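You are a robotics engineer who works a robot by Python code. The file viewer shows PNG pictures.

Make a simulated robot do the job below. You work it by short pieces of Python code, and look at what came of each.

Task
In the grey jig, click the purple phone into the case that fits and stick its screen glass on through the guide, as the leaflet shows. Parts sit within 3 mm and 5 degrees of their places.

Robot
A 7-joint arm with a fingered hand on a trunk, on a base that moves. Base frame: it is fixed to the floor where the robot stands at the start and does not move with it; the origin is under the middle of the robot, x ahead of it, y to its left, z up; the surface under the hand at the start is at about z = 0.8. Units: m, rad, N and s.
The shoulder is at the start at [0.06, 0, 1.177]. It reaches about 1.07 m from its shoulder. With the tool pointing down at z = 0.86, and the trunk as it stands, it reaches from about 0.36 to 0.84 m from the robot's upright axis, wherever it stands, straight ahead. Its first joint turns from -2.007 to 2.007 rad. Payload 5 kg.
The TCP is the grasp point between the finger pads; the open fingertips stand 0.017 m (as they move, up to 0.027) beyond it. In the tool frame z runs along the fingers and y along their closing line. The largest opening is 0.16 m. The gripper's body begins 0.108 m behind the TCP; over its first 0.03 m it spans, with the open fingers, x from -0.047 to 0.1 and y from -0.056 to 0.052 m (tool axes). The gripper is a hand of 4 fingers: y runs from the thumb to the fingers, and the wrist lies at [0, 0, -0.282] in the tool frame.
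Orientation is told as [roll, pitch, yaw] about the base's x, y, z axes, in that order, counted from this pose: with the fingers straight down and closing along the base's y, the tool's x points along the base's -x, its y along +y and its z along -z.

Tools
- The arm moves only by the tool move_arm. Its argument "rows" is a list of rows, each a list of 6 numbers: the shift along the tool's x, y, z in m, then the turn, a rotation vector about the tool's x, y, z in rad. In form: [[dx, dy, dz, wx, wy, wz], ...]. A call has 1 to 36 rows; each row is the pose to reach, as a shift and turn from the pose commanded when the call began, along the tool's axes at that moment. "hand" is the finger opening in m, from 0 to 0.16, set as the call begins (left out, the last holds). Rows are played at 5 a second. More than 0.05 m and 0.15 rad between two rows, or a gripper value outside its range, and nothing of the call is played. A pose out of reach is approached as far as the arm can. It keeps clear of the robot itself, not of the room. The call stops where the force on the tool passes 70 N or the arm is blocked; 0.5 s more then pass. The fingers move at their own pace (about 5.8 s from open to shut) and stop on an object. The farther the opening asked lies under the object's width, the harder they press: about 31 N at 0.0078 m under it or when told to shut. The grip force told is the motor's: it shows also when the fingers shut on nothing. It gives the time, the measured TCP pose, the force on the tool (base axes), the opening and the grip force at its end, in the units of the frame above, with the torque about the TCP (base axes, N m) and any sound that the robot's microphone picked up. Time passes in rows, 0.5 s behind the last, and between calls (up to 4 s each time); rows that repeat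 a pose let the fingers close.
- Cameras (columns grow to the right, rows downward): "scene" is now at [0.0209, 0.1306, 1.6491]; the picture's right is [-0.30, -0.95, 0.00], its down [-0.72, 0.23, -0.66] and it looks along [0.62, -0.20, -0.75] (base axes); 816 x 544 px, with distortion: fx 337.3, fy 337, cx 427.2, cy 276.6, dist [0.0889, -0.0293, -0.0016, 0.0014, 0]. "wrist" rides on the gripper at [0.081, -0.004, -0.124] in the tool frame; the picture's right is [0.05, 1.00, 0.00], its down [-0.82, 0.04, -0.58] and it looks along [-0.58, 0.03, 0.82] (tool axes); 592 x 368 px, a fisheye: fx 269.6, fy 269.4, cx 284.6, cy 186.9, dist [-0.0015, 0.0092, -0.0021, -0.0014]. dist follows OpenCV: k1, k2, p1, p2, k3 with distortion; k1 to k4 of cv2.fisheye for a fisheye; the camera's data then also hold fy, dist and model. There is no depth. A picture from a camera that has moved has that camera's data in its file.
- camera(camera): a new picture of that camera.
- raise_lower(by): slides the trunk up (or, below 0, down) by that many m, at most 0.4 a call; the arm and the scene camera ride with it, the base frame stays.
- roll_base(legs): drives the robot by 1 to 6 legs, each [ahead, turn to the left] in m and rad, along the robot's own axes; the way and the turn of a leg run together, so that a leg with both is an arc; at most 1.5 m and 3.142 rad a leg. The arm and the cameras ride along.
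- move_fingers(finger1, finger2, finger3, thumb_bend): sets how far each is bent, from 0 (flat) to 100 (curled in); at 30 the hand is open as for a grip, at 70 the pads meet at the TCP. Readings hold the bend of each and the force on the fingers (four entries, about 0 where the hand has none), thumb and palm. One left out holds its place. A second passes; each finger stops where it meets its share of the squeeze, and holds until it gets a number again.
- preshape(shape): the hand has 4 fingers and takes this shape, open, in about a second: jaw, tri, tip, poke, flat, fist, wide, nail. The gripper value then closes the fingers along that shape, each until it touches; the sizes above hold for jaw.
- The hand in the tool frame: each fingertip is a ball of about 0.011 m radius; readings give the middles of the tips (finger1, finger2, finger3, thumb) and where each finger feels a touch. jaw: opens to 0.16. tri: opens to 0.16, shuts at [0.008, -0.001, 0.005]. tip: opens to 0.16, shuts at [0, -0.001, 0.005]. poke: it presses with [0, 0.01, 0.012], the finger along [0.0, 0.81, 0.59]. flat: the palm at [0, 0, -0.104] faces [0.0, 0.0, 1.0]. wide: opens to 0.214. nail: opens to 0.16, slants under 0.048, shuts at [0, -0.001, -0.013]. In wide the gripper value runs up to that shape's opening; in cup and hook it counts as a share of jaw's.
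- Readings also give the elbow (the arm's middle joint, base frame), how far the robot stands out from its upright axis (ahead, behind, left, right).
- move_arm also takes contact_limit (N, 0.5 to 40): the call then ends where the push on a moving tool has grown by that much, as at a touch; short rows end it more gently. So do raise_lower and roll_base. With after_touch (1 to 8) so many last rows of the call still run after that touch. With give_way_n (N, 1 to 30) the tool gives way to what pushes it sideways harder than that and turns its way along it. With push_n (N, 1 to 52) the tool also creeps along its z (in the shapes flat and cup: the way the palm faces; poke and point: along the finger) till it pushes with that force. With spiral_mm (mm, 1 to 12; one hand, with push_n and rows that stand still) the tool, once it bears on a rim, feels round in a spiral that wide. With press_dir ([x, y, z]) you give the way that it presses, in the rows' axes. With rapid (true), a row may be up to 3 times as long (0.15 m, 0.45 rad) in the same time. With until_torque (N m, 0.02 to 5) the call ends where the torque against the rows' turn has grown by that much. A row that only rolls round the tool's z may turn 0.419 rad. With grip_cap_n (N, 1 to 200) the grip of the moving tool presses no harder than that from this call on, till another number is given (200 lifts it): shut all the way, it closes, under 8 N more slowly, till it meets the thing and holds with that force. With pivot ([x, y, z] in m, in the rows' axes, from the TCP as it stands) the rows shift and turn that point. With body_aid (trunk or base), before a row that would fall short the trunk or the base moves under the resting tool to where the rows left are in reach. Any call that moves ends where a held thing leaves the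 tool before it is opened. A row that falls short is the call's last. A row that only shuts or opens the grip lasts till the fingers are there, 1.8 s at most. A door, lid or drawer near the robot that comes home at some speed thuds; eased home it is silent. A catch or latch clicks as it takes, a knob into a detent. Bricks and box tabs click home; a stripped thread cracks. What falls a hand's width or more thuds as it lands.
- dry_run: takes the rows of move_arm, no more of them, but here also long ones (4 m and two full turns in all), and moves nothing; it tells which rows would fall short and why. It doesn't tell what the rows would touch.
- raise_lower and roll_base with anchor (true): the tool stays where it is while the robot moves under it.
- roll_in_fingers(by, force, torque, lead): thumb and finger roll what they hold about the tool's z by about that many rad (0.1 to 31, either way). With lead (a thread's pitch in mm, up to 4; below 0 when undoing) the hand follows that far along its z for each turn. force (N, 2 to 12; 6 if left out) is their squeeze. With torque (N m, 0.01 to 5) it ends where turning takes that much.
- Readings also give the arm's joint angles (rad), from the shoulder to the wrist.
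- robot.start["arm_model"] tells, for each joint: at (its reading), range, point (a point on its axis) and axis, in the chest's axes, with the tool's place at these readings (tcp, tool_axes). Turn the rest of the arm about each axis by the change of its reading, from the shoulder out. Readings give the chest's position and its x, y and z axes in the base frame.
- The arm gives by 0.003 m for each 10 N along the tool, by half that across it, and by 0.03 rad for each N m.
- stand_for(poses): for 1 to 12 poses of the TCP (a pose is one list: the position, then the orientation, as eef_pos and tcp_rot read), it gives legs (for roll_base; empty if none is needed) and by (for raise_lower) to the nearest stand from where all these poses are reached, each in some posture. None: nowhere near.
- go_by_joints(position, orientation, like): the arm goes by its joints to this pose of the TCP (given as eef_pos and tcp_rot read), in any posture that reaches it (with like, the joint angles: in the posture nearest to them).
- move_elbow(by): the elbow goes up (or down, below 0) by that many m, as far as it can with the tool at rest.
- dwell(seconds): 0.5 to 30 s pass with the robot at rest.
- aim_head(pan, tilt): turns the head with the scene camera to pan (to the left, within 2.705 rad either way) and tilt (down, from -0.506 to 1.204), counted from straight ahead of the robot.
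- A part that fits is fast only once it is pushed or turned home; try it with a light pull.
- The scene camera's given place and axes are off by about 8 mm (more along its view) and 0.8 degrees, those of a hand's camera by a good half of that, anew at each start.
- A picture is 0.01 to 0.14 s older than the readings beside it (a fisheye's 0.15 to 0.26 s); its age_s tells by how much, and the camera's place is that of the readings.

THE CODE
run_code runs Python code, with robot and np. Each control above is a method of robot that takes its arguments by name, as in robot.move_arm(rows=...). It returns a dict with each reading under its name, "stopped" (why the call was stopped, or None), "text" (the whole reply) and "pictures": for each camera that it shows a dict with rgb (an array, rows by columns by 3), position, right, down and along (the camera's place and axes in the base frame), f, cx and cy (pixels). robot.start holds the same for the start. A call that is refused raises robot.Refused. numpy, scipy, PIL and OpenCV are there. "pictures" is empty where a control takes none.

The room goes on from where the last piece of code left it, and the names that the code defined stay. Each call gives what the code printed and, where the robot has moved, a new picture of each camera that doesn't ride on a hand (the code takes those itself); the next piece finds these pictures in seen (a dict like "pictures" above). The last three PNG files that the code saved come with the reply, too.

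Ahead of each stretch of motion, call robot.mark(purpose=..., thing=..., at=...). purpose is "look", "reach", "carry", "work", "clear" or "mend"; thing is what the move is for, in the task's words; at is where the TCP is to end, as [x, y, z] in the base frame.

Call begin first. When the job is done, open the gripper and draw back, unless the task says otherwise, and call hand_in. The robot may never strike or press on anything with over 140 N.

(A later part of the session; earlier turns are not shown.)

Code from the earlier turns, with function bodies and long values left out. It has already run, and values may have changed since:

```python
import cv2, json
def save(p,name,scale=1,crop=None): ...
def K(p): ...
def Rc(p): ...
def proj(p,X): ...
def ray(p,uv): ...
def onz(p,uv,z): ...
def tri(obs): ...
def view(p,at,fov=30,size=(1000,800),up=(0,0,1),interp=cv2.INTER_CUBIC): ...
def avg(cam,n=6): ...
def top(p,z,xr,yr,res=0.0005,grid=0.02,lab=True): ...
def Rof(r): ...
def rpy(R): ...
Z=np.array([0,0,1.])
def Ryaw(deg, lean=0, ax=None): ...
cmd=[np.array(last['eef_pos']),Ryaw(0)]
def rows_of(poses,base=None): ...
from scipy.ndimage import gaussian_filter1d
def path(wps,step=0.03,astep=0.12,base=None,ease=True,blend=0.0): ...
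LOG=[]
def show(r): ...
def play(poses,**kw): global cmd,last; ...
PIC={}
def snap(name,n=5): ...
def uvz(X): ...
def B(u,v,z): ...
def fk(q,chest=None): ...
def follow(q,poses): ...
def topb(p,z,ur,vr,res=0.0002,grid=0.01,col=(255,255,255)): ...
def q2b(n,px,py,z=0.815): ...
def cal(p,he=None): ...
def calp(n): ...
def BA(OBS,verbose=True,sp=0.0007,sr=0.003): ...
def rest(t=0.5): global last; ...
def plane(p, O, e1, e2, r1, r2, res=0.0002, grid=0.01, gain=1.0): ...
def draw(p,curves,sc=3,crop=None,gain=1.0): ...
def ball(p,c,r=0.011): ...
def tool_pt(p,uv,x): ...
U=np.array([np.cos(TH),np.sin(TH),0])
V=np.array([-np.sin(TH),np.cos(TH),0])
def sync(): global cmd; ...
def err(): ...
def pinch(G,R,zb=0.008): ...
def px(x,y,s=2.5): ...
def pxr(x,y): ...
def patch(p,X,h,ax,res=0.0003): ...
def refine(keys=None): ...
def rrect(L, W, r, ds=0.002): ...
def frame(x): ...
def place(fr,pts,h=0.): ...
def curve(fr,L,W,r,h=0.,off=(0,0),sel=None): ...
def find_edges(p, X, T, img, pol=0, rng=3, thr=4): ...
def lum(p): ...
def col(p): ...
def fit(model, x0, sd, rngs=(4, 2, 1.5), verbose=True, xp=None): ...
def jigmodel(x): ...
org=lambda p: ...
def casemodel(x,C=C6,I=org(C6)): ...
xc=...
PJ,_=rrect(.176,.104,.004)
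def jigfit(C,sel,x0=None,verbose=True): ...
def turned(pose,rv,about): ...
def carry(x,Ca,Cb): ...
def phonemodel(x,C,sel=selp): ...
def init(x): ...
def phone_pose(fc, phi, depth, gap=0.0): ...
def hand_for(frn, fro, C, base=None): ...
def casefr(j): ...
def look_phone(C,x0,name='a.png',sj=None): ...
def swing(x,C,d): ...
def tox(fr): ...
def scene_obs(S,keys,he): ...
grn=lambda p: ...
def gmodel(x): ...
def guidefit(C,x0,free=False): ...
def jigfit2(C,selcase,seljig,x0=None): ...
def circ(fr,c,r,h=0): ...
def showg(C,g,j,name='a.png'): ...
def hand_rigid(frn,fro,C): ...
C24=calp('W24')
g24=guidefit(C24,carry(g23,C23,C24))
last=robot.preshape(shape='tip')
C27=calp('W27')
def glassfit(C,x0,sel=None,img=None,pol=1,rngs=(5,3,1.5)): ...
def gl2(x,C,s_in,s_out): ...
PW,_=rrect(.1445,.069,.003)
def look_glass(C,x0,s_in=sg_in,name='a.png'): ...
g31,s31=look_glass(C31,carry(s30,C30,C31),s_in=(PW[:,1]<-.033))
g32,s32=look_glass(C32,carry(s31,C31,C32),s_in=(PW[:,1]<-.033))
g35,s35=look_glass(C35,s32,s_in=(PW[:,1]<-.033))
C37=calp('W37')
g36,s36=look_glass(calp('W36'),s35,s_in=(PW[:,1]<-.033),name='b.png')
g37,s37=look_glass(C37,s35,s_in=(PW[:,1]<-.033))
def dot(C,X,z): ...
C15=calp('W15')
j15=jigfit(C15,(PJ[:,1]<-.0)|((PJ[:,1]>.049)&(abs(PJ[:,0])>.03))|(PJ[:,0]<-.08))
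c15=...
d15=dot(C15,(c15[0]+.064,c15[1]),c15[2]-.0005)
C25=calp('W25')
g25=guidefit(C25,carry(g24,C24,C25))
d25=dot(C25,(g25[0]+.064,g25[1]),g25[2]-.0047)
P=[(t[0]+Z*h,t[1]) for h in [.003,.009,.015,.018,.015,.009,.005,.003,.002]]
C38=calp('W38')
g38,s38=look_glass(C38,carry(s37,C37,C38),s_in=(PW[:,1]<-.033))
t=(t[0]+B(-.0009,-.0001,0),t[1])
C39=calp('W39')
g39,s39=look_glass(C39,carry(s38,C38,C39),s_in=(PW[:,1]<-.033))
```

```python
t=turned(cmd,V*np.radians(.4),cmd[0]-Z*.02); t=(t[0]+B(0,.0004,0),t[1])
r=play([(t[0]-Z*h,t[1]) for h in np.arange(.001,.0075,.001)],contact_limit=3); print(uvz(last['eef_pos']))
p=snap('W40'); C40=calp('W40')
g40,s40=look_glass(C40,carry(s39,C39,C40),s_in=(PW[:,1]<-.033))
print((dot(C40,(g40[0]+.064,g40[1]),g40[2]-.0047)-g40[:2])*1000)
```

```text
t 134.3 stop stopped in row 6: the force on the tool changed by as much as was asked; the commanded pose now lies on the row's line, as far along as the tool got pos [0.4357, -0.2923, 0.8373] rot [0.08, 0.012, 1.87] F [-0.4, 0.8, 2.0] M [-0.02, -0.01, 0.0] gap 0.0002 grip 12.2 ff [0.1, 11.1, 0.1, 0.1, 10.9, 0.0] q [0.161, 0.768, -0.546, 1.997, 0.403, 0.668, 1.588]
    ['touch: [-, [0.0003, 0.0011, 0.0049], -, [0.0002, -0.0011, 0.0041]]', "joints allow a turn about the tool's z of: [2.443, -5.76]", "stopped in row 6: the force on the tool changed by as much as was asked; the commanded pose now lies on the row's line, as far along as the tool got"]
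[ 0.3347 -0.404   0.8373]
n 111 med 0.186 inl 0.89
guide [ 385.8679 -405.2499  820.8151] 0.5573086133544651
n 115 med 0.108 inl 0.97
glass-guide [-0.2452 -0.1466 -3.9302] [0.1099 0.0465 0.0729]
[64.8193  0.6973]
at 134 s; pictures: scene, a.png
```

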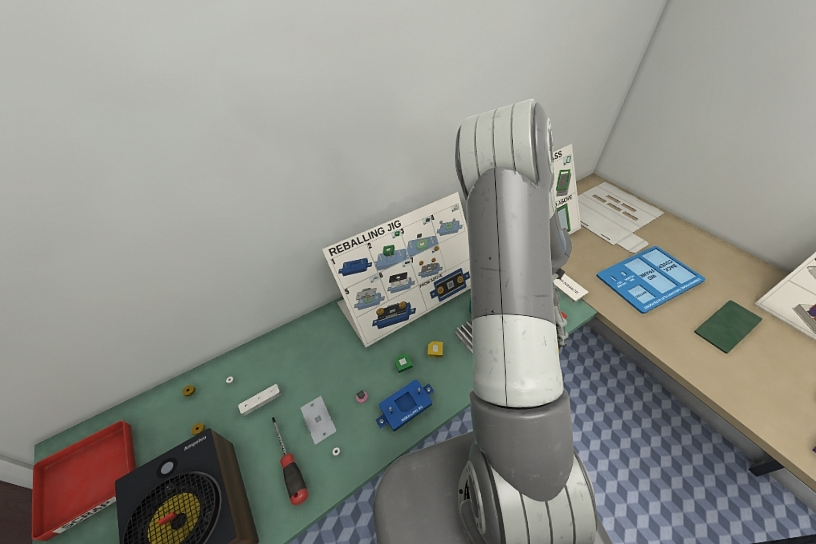

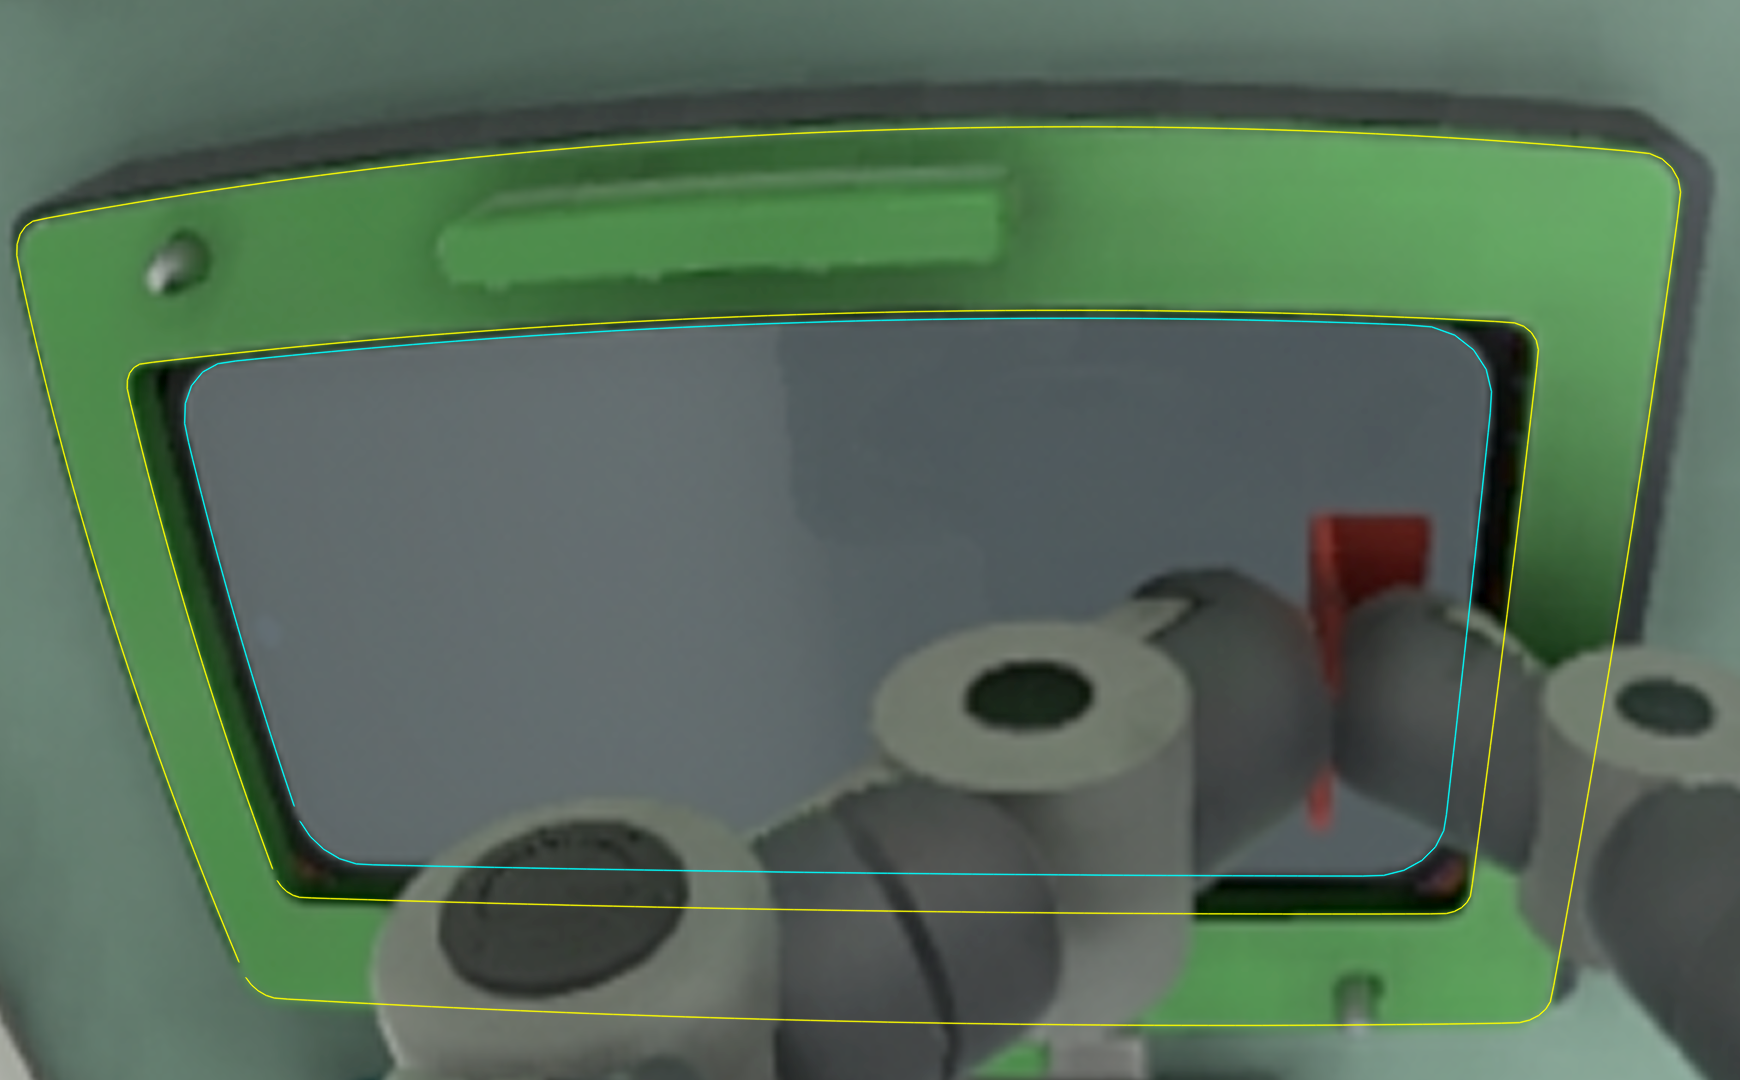

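```python
robot.mark(purpose='work',thing='screen glass',at=list(map(float,cmd[0])))
t0=tuple(cmd)
r=play([(t0[0]-Z*h,t0[1]) for h in np.arange(.0012,.012,.0012)],contact_limit=20); print(uvz(last['eef_pos']))
p=snap('W41'); C41=calp('W41')
g41,s41=look_glass(C41,carry(s40,C40,C41),s_in=(PW[:,1]<-.033),name='b.png')
print((dot(C41,(g41[0]+.064,g41[1]),g41[2]-.0047)-g41[:2])*1000)
```

```text
t 136.7 stop stopped in row 9: the force on the tool changed by as much as was asked; the commanded pose now lies on the row's line, as far along as the tool got pos [0.4371, -0.2902, 0.8379] rot [0.072, 0.015, 1.867] F [-1.9, 0.8, 4.3] M [0.1, -0.03, -0.02] gap 0.0002 grip 11.9 ff [0.0, 11.0, 0.0, 0.0, 14.2, 0.0] q [0.164, 0.766, -0.541, 1.998, 0.414, 0.66, 1.583]
    ['touch: [-, [-0.0002, 0.0011, 0.0049], -, [-0.0021, -0.0037, 0.008]]', "joints allow a turn about the tool's z of: [2.269, -5.76]", "stopped in row 9: the force on the tool changed by as much as was asked; the commanded pose now lies on the row's line, as far along as the tool got"]
[ 0.3367 -0.4024  0.8379]
n 110 med 0.099 inl 0.92
guide [ 386.6817 -403.1544  821.9676] 0.6091753521696097
n 114 med 0.113 inl 0.93
glass-guide [ 0.2797 -0.2517 -4.3253] [-0.2471 -0.168  -0.0478]
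[64.8371  0.7224]
at 137 s; pictures: scene, b.png
```

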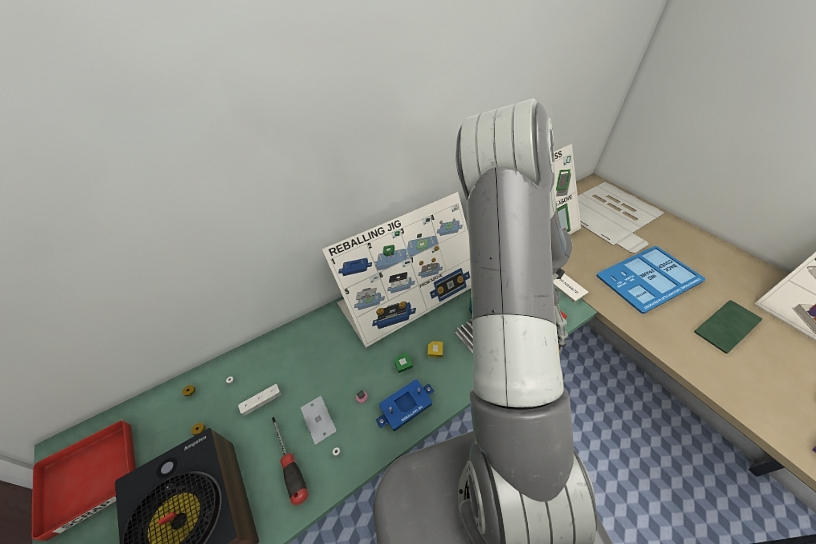

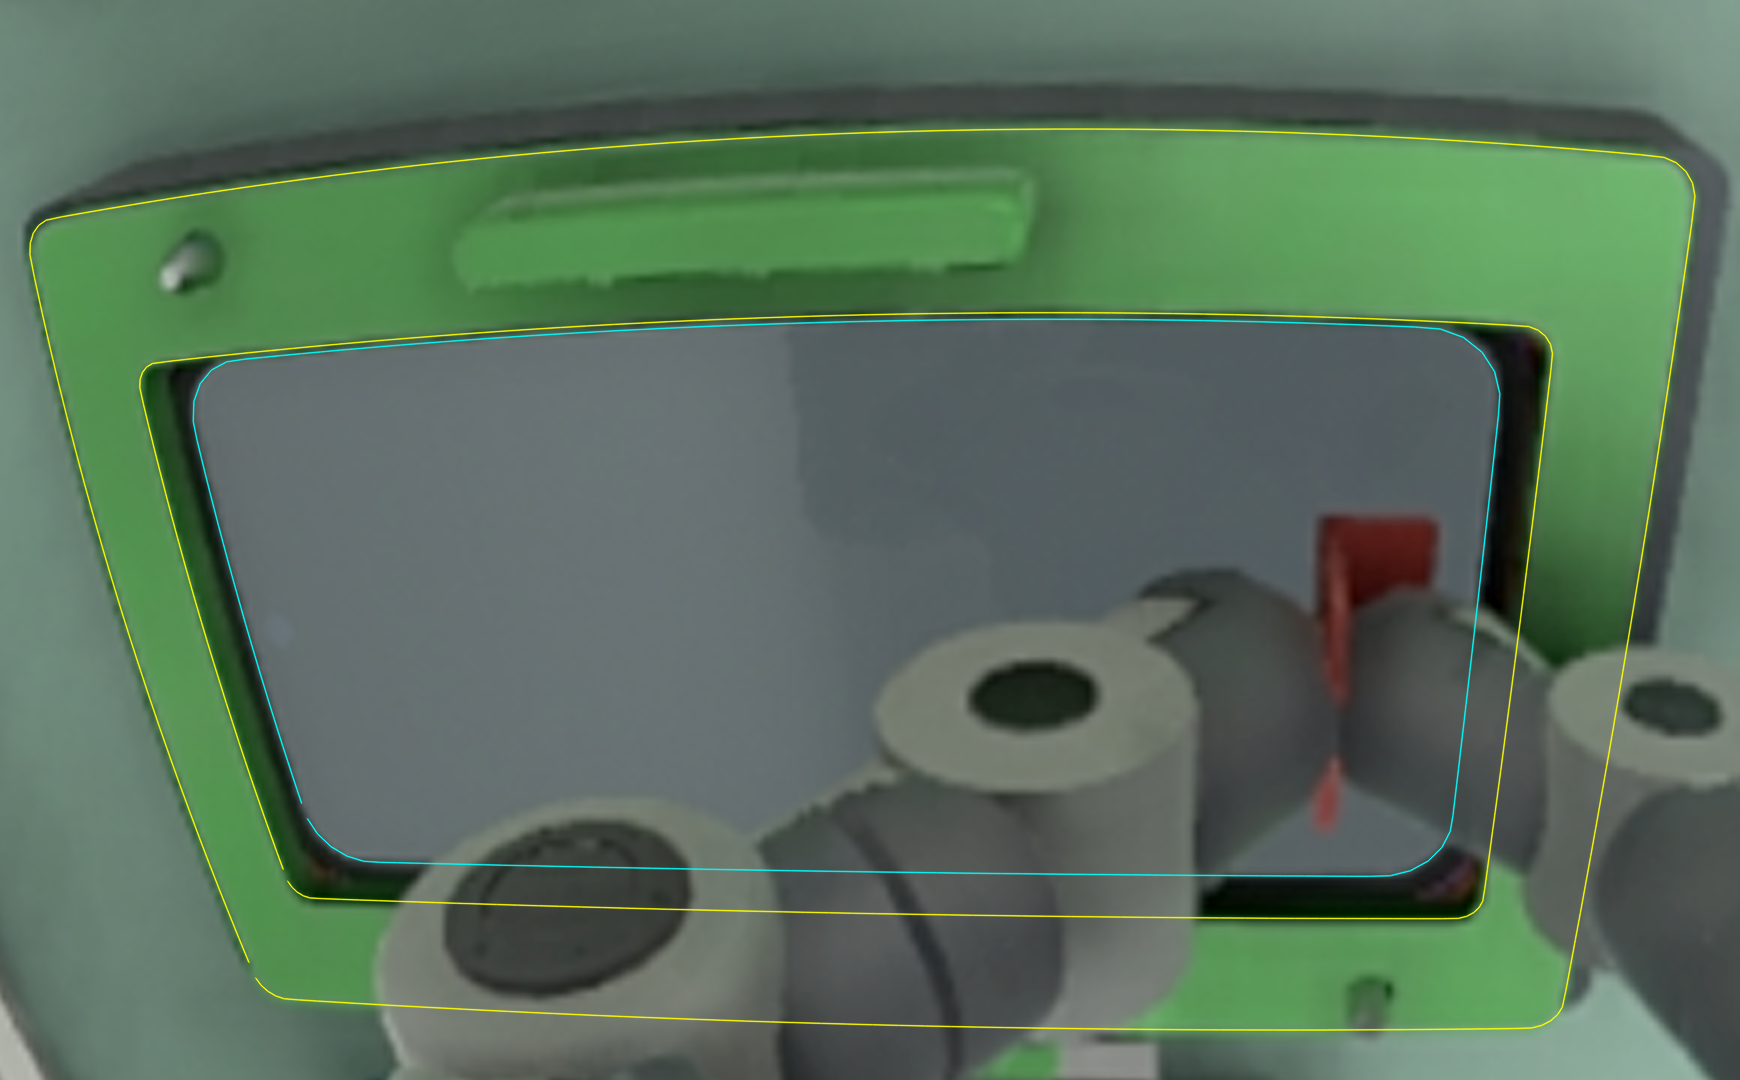

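```python
t0=tuple(cmd)
r=play([(t0[0]+Z*h-U*h*.25,t0[1]) for h in [.0008,.0016,.0024]]); rest(.8); print(uvz(last['eef_pos']))
p=snap('W42'); C42=calp('W42')
g42,s42=look_glass(C42,s41,s_in=(PW[:,1]<-.033))
print((dot(C42,(g42[0]+.064,g42[1]),g42[2]-.0047)-g42[:2])*1000)
```

```text
t 137.4 stop None pos [0.4357, -0.2914, 0.8375] rot [0.073, 0.017, 1.867] F [0.7, -0.1, 0.3] M [0.0, 0.02, -0.01] gap 0.0002 grip 11.9 ff [0.0, 9.7, 0.0, 0.1, 11.8, 0.0] q [0.162, 0.764, -0.543, 2.004, 0.414, 0.658, 1.583]
    ['touch: [-, [-0.0004, 0.0009, 0.0055], -, [-0.0014, -0.0025, 0.0054]]', "joints allow a turn about the tool's z of: [2.443, -5.76]"]
t 138.2 stop None pos [0.4357, -0.2914, 0.8375] rot [0.073, 0.017, 1.867] F [0.3, -0.5, 0.9] M [0.01, -0.02, 0.02] gap 0.0002 grip 11.7 ff [0.1, 9.6, 0.1, 0.0, 11.4, 0.1] q [0.162, 0.764, -0.543, 2.004, 0.412, 0.658, 1.583]
    ['mean force: [1.0, -0.3, 0.53]', 'touch: [-, [-0.0002, 0.0011, 0.0046], -, [-0.0009, -0.0016, 0.0056]]']
[ 0.335  -0.4031  0.8375]
n 110 med 0.111 inl 0.89
guide [ 386.8032 -402.7447  821.3924] 0.4812510170847484
n 115 med 0.101 inl 0.99
glass-guide [-0.3546 -0.0534 -3.8683] [ 0.042   0.2153 -0.0353]
[64.1042  0.8028]
at 138 s; pictures: scene, a.png
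```

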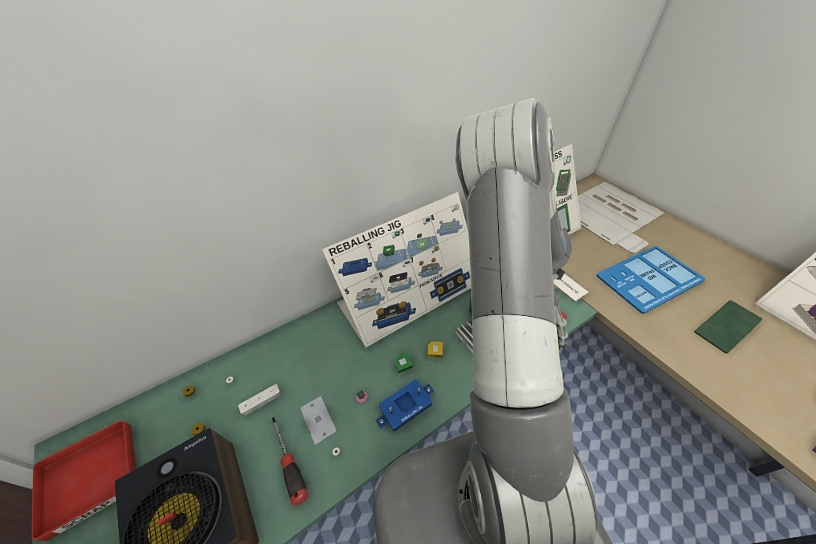

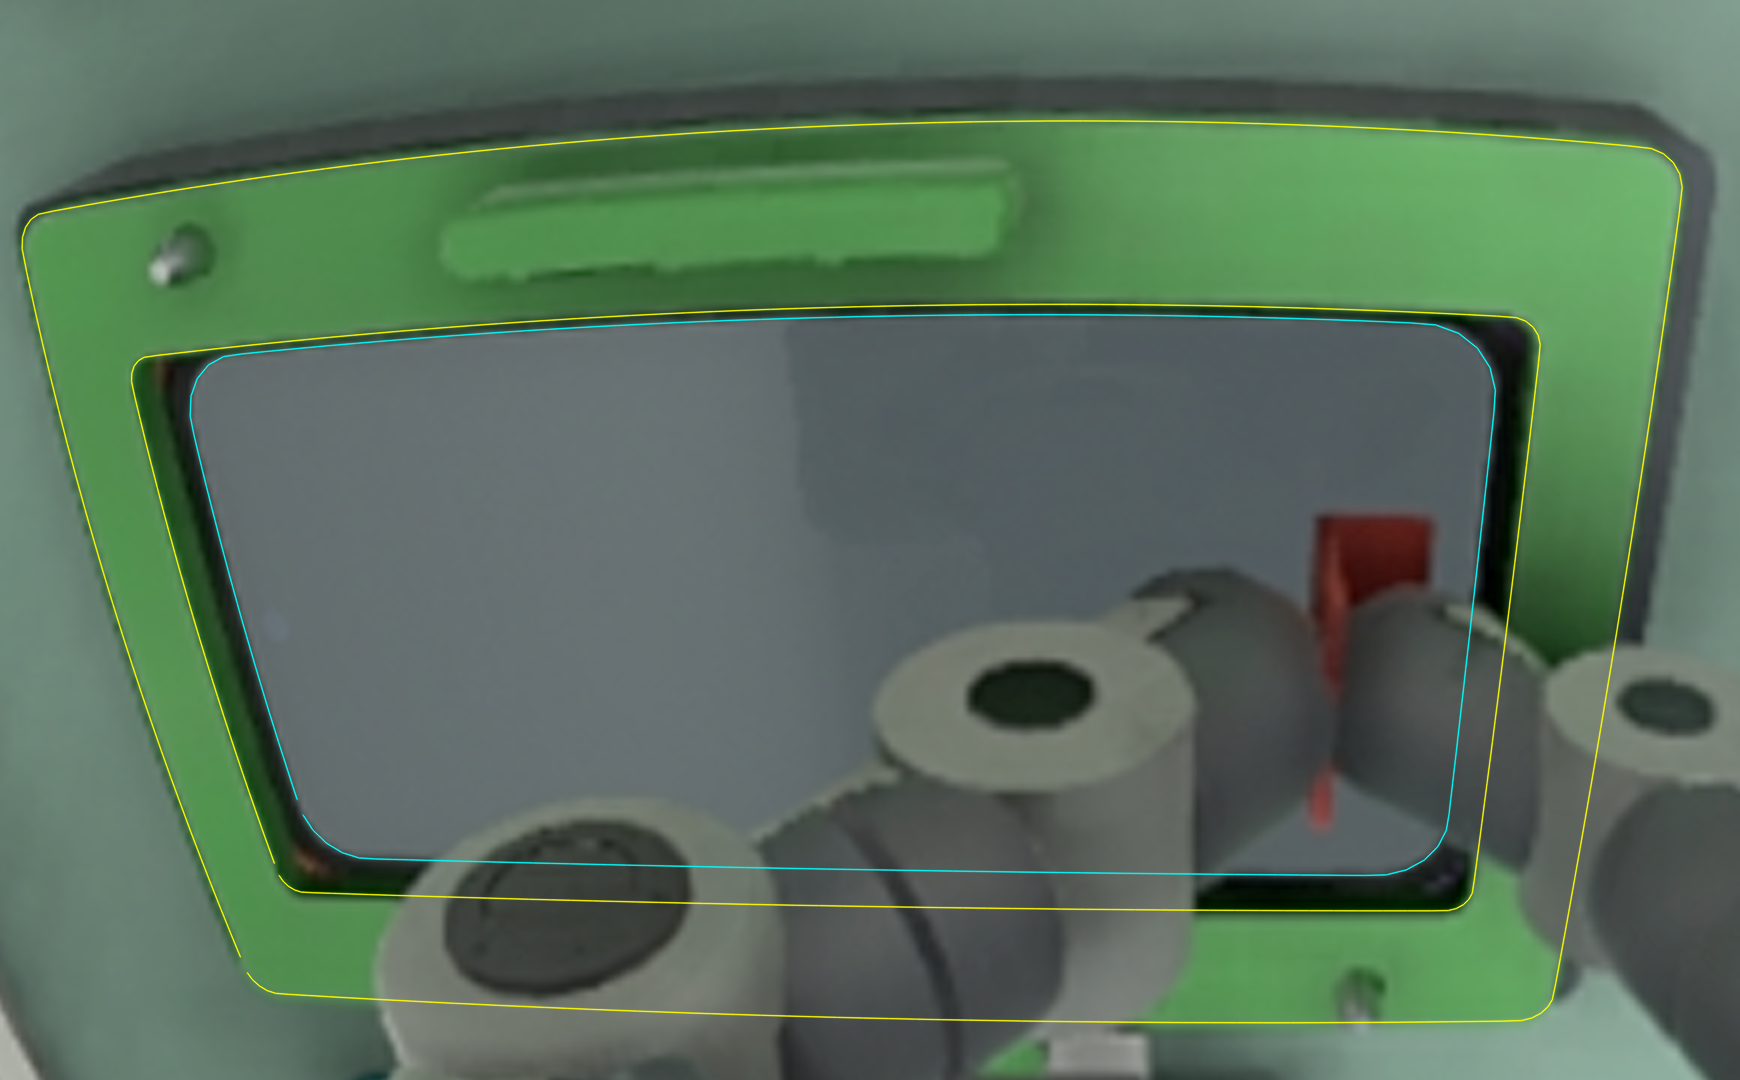

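```python
t1=tuple(cmd)
r=play([(t1[0]+Z*h+U*h*.15,t1[1]) for h in [.0006,.0012,.0018]]); rest(1.0); print(uvz(last['eef_pos']))
p=snap('W43'); C43=calp('W43')
g43,s43=look_glass(C43,s42,s_in=(PW[:,1]<-.033))
print((dot(C43,(g43[0]+.064,g43[1]),g43[2]-.0047)-g43[:2])*1000)
```

```text
t 138.9 stop None pos [0.4344, -0.2904, 0.8394] rot [0.073, 0.017, 1.867] F [-0.2, 0.2, 0.1] M [-0.02, -0.02, -0.02] gap 0.0002 grip 12.0 ff [0.0, 9.6, 0.1, 0.0, 10.8, 0.0] q [0.161, 0.761, -0.545, 2.005, 0.412, 0.66, 1.583]
    ['touch: [-, [0.0, 0.0011, 0.0053], -, [0.0001, -0.0022, 0.0048]]', "joints allow a turn about the tool's z of: [2.443, -5.76]"]
t 139.9 stop None pos [0.4346, -0.2906, 0.8396] rot [0.073, 0.017, 1.867] F [-0.3, -0.7, -0.2] M [0.04, -0.02, 0.02] gap 0.0002 grip 11.9 ff [0.1, 9.7, 0.0, 0.0, 10.7, 0.0] q [0.161, 0.761, -0.545, 2.005, 0.41, 0.66, 1.583]
    ['mean force: [-0.33, 0.18, -0.13]', 'touch: [-, [-0.0002, 0.0001, 0.005], -, [0.0002, -0.0013, 0.0046]]']
[ 0.3342 -0.4021  0.8396]
n 110 med 0.104 inl 0.92
guide [ 386.0655 -403.3126  820.8941] 0.44405383754391436
n 114 med 0.098 inl 1.0
glass-guide [-0.6968  0.2164 -2.3781] [-0.3435 -0.7855  0.1924]
[63.6992  1.0075]
at 140 s; pictures: scene, a.png
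```

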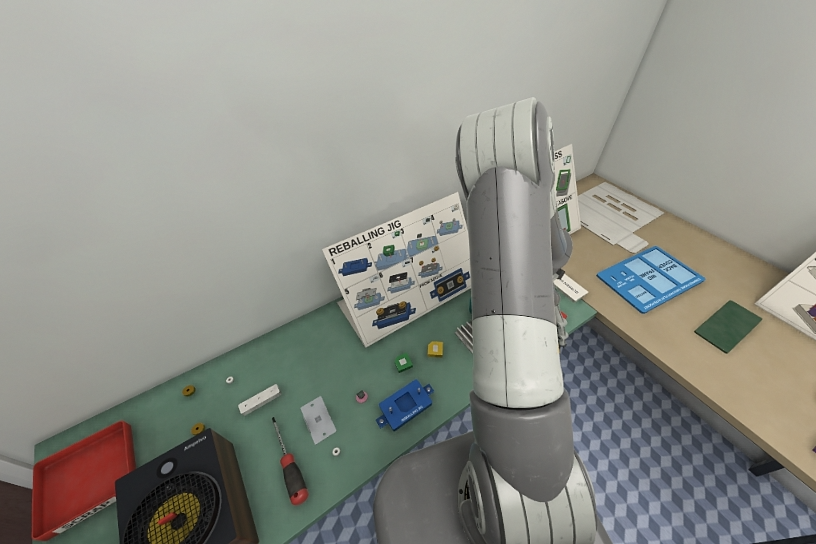

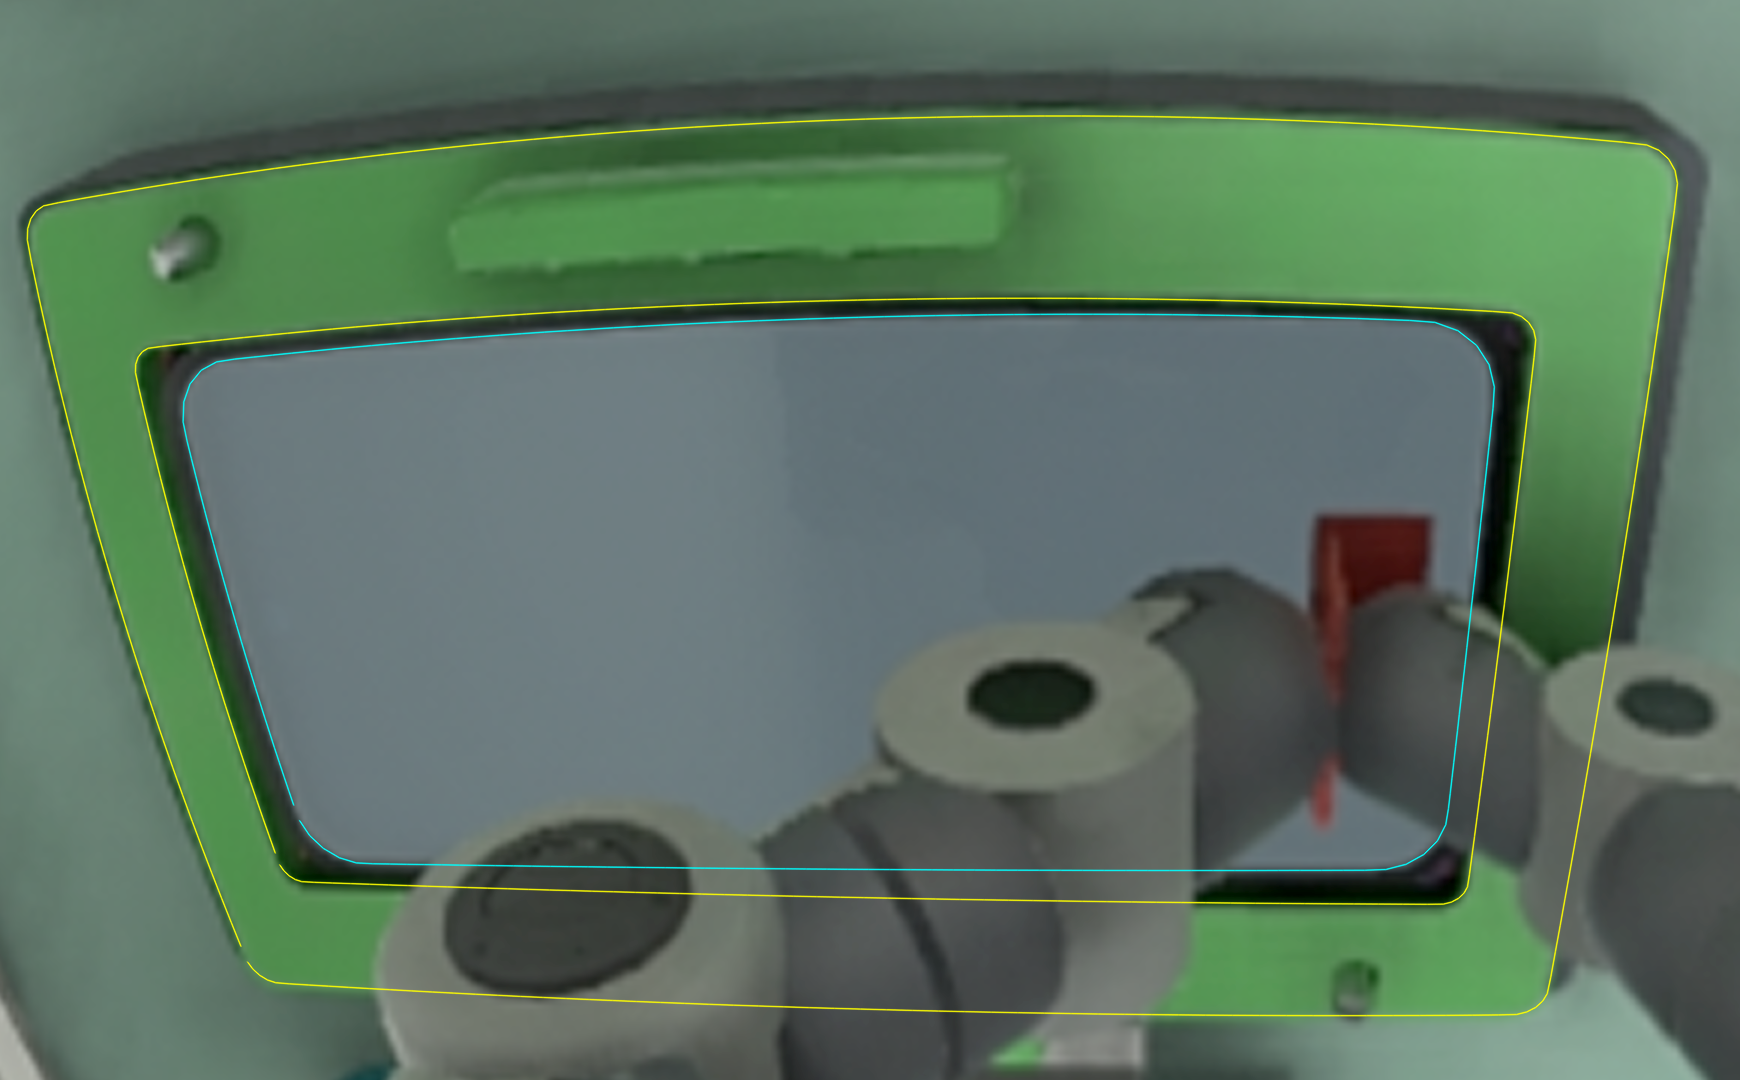

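```python
rowsim=[]
for n,g,s in [('W31',g31,s31),('W32',g32,s32),('W35',g35,s35),('W36',g36,s36),('W37',g37,s37),('W39',g39,s39),('W40',g40,s40),('W41',g41,s41),('W42',g42,s42),('W43',g43,s43)]:
    C=calp(n); fg=frame([*g[:3],0,0,g[3]])
    def prof(h,r1,r2,w):
        im=plane(C,fg[0]+Z*h,fg[1][:,0],fg[1][:,1],r1,r2,.00005,0).astype(float)@w; return im.mean(0)
    def edge(h,r1,r2,w,pol):
        d=pol*gaussian_filter1d(prof(h,r1,r2,w),8,order=1); return (r1[0]+d.argmax()*.00005)*1000
    je=edge(-.0043,(-.091,-.0855),(-.042,-.012),[.3,.59,.11],-1)
    ge=edge(0,(-.086,-.081),(-.042,-.012),[-.5,1,-.5],1)
    se=edge(s[2]-g[2],(-.0712,-.066),(-.024,-.008),[.3,.4,.3],1)
    d=(dot(C,(g[0]+.064,g[1]),g[2]-.0047)-g[:2])*1000
    print(n,'rel. jig: guide %.2f glass %.2f phone %.2f'%(ge-je-4.4,se-je-19.2,d[0]-64.3-je-88.1))
    a=plane(C,fg[0]-Z*.0043,fg[1][:,0],fg[1][:,1],(-.078,-.060),(.022,.040),.0001,0,gain=1.8); b=plane(C,fg[0]-Z*.0043,fg[1][:,0],fg[1][:,1],(.060,.078),(.022,.040),.0001,0,gain=1.8); c=plane(C,fg[0]-Z*.0043,fg[1][:,0],fg[1][:,1],(.060,.078),(-.009,.009),.0001,0,gain=1.0)
    im=np.vstack([x[:178,:178] for x in (a,b,np.clip((c.astype(int)-60)*4,0,255).astype(np.uint8))]); cv2.putText(im,n,(5,15),0,.5,(255,255,0),1); rowsim.append(im)
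save(np.hstack(rowsim),'a.png')
```

```text
W31 rel. jig: guide 0.20 glass 0.05 phone -0.68
W32 rel. jig: guide -0.00 glass -0.85 phone 0.31
W35 rel. jig: guide 0.05 glass -0.80 phone 0.54
W36 rel. jig: guide 0.75 glass 1.40 phone 0.26
W37 rel. jig: guide 0.65 glass 0.50 phone -0.06
W39 rel. jig: guide 0.55 glass -0.00 phone -0.23
W40 rel. jig: guide 0.05 glass -0.20 phone 0.57
W41 rel. jig: guide 0.20 glass 0.50 phone 0.74
W42 rel. jig: guide 0.15 glass -0.25 phone -0.05
W43 rel. jig: guide -0.35 glass -0.80 phone -0.95
at 140 s; pictures: a.png
```

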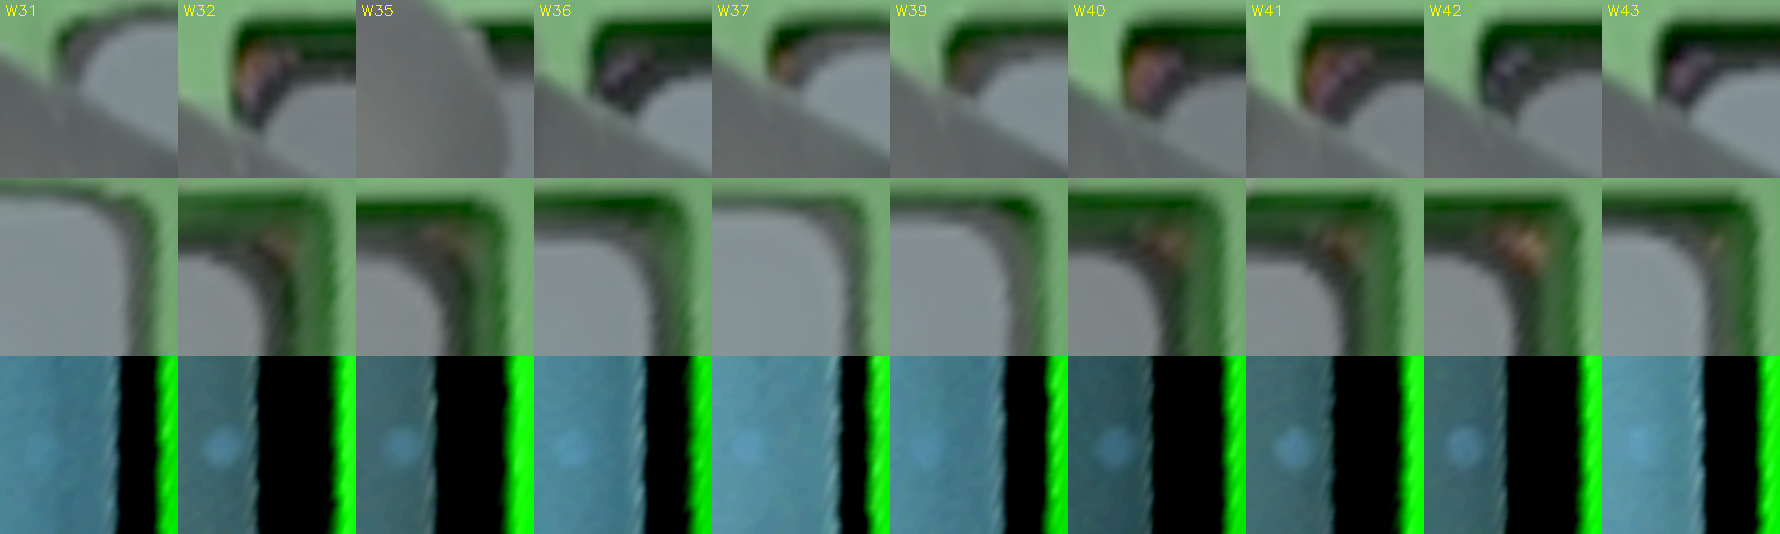

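```python
robot.mark(purpose='mend',thing='screen glass',at=list(map(float,cmd[0])))
t=turned(cmd,V*np.radians(.3)+Z*np.radians(-.2),cmd[0]+U*.052-Z*.02)
P=[(t[0]+Z*h,t[1]) for h in [.003,.009,.016,.020,.017,.011,.007,.005,.004]]
r=play(P); rest(); err()
p=snap('W44'); C44=calp('W44')
g44,s44=look_glass(C44,carry(s43,C43,C44),s_in=(PW[:,1]<-.033))
```

```text
t 142.0 stop None pos [0.4354, -0.2917, 0.8437] rot [0.081, 0.012, 1.861] F [-0.7, -0.5, -0.3] M [0.02, -0.03, -0.01] gap 0.0002 grip 11.7 ff [0.1, 10.5, 0.1, 0.0, 11.0, 0.0] q [0.148, 0.759, -0.562, 1.997, 0.394, 0.689, 1.592]
    ['touch: [-, [0.0002, 0.0016, 0.0055], -, [0.0006, -0.0011, 0.0049]]', "joints allow a turn about the tool's z of: [2.443, -5.76]"]
t 142.5 stop None pos [0.4353, -0.2917, 0.8437] rot [0.081, 0.012, 1.861] F [-0.1, -0.1, -0.7] M [0.0, -0.01, 0.0] gap 0.0002 grip 11.7 ff [0.0, 10.6, 0.0, 0.0, 11.1, 0.0] q [0.147, 0.759, -0.562, 1.997, 0.396, 0.688, 1.592]
    ['mean force: [-0.38, -0.24, -0.26]', 'touch: [-, [-0.0003, 0.0008, 0.005], -, [0.0004, -0.0004, 0.0042]]']
meas-cmd uvz mm [-1.9276 -1.1083 -2.672 ] rot deg [ 0.1692  0.2162 -0.1512]
n 111 med 0.102 inl 0.9
guide [ 385.8936 -403.9164  821.888 ] 0.42501470736797914
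n 114 med 0.102 inl 0.99
glass-guide [-0.4224 -0.6023  2.8352] [-0.0949 -0.4409 -0.1257]
at 143 s; pictures: scene, a.png
```

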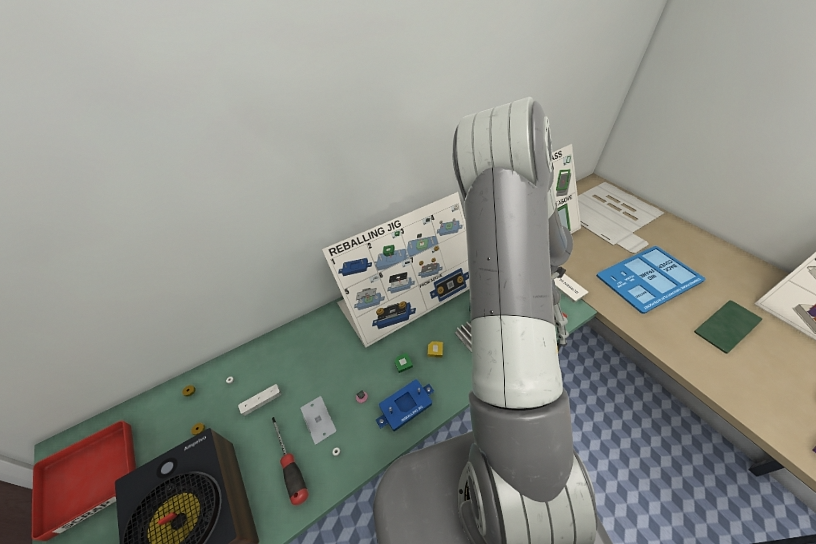

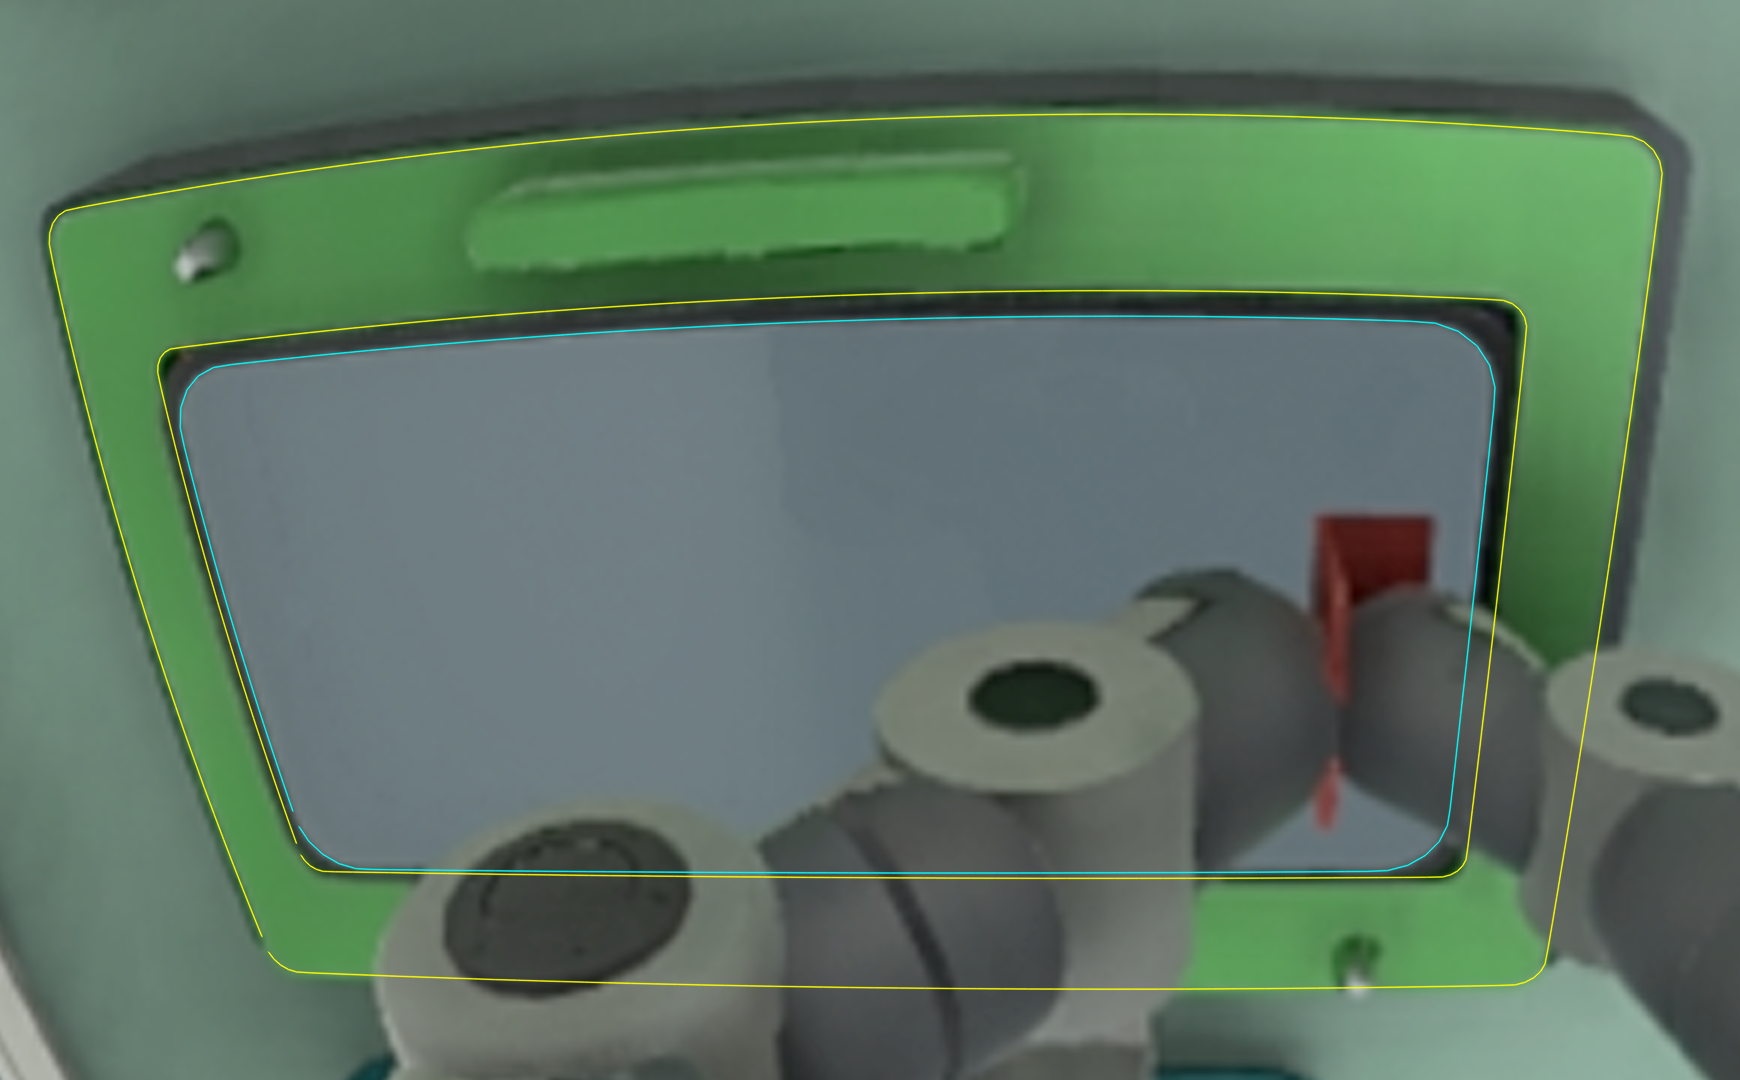

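```python
robot.mark(purpose='carry',thing='screen glass',at=list(map(float,np.array(last['eef_pos'])-Z*.007)))
t=turned(cmd,V*np.radians(.2),cmd[0]-Z*.02)
P=[(t[0]+B(.0002,dv,-h),t[1]) for h,dv in [(.001,.0005),(.002,.0006),(.003,.0006),(.004,.0009),(.005,.0011),(.0058,.0011),(.0066,.0011),(.0074,.0011),(.0082,.0011)]]
r=play(P,contact_limit=2); print(uvz(last['eef_pos']))
p=snap('W45'); C45=calp('W45')
g45,s45=look_glass(C45,carry(s44,C44,C45),s_in=(PW[:,1]<-.033))
print((dot(C45,(g45[0]+.064,g45[1]),g45[2]-.0047)-g45[:2])*1000)
```

```text
t 145.0 stop stopped in row 9: the force on the tool changed by as much as was asked; the commanded pose now lies on the row's line, as far along as the tool got pos [0.4363, -0.2905, 0.8371] rot [0.081, 0.012, 1.861] F [0.9, -0.7, 0.5] M [-0.02, 0.04, 0.01] gap 0.0002 grip 12.6 ff [0.0, 10.7, 0.0, 0.0, 11.1, 0.0] q [0.154, 0.771, -0.553, 1.997, 0.408, 0.675, 1.59]
    ['touch: [-, [-0.0005, 0.0012, 0.0061], -, [0.0004, -0.0011, 0.0041]]', "joints allow a turn about the tool's z of: [2.443, -5.76]", "stopped in row 9: the force on the tool changed by as much as was asked; the commanded pose now lies on the row's line, as far along as the tool got"]
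[ 0.3358 -0.4025  0.8371]
n 110 med 0.104 inl 0.91
guide [ 386.2611 -402.7313  821.8243] 0.26711619945021026
n 114 med 0.096 inl 0.97
glass-guide [-0.8054  0.1242 -4.0609] [0.1244 0.0066 0.022 ]
[64.0589  0.5325]
at 145 s; pictures: scene, a.png
```

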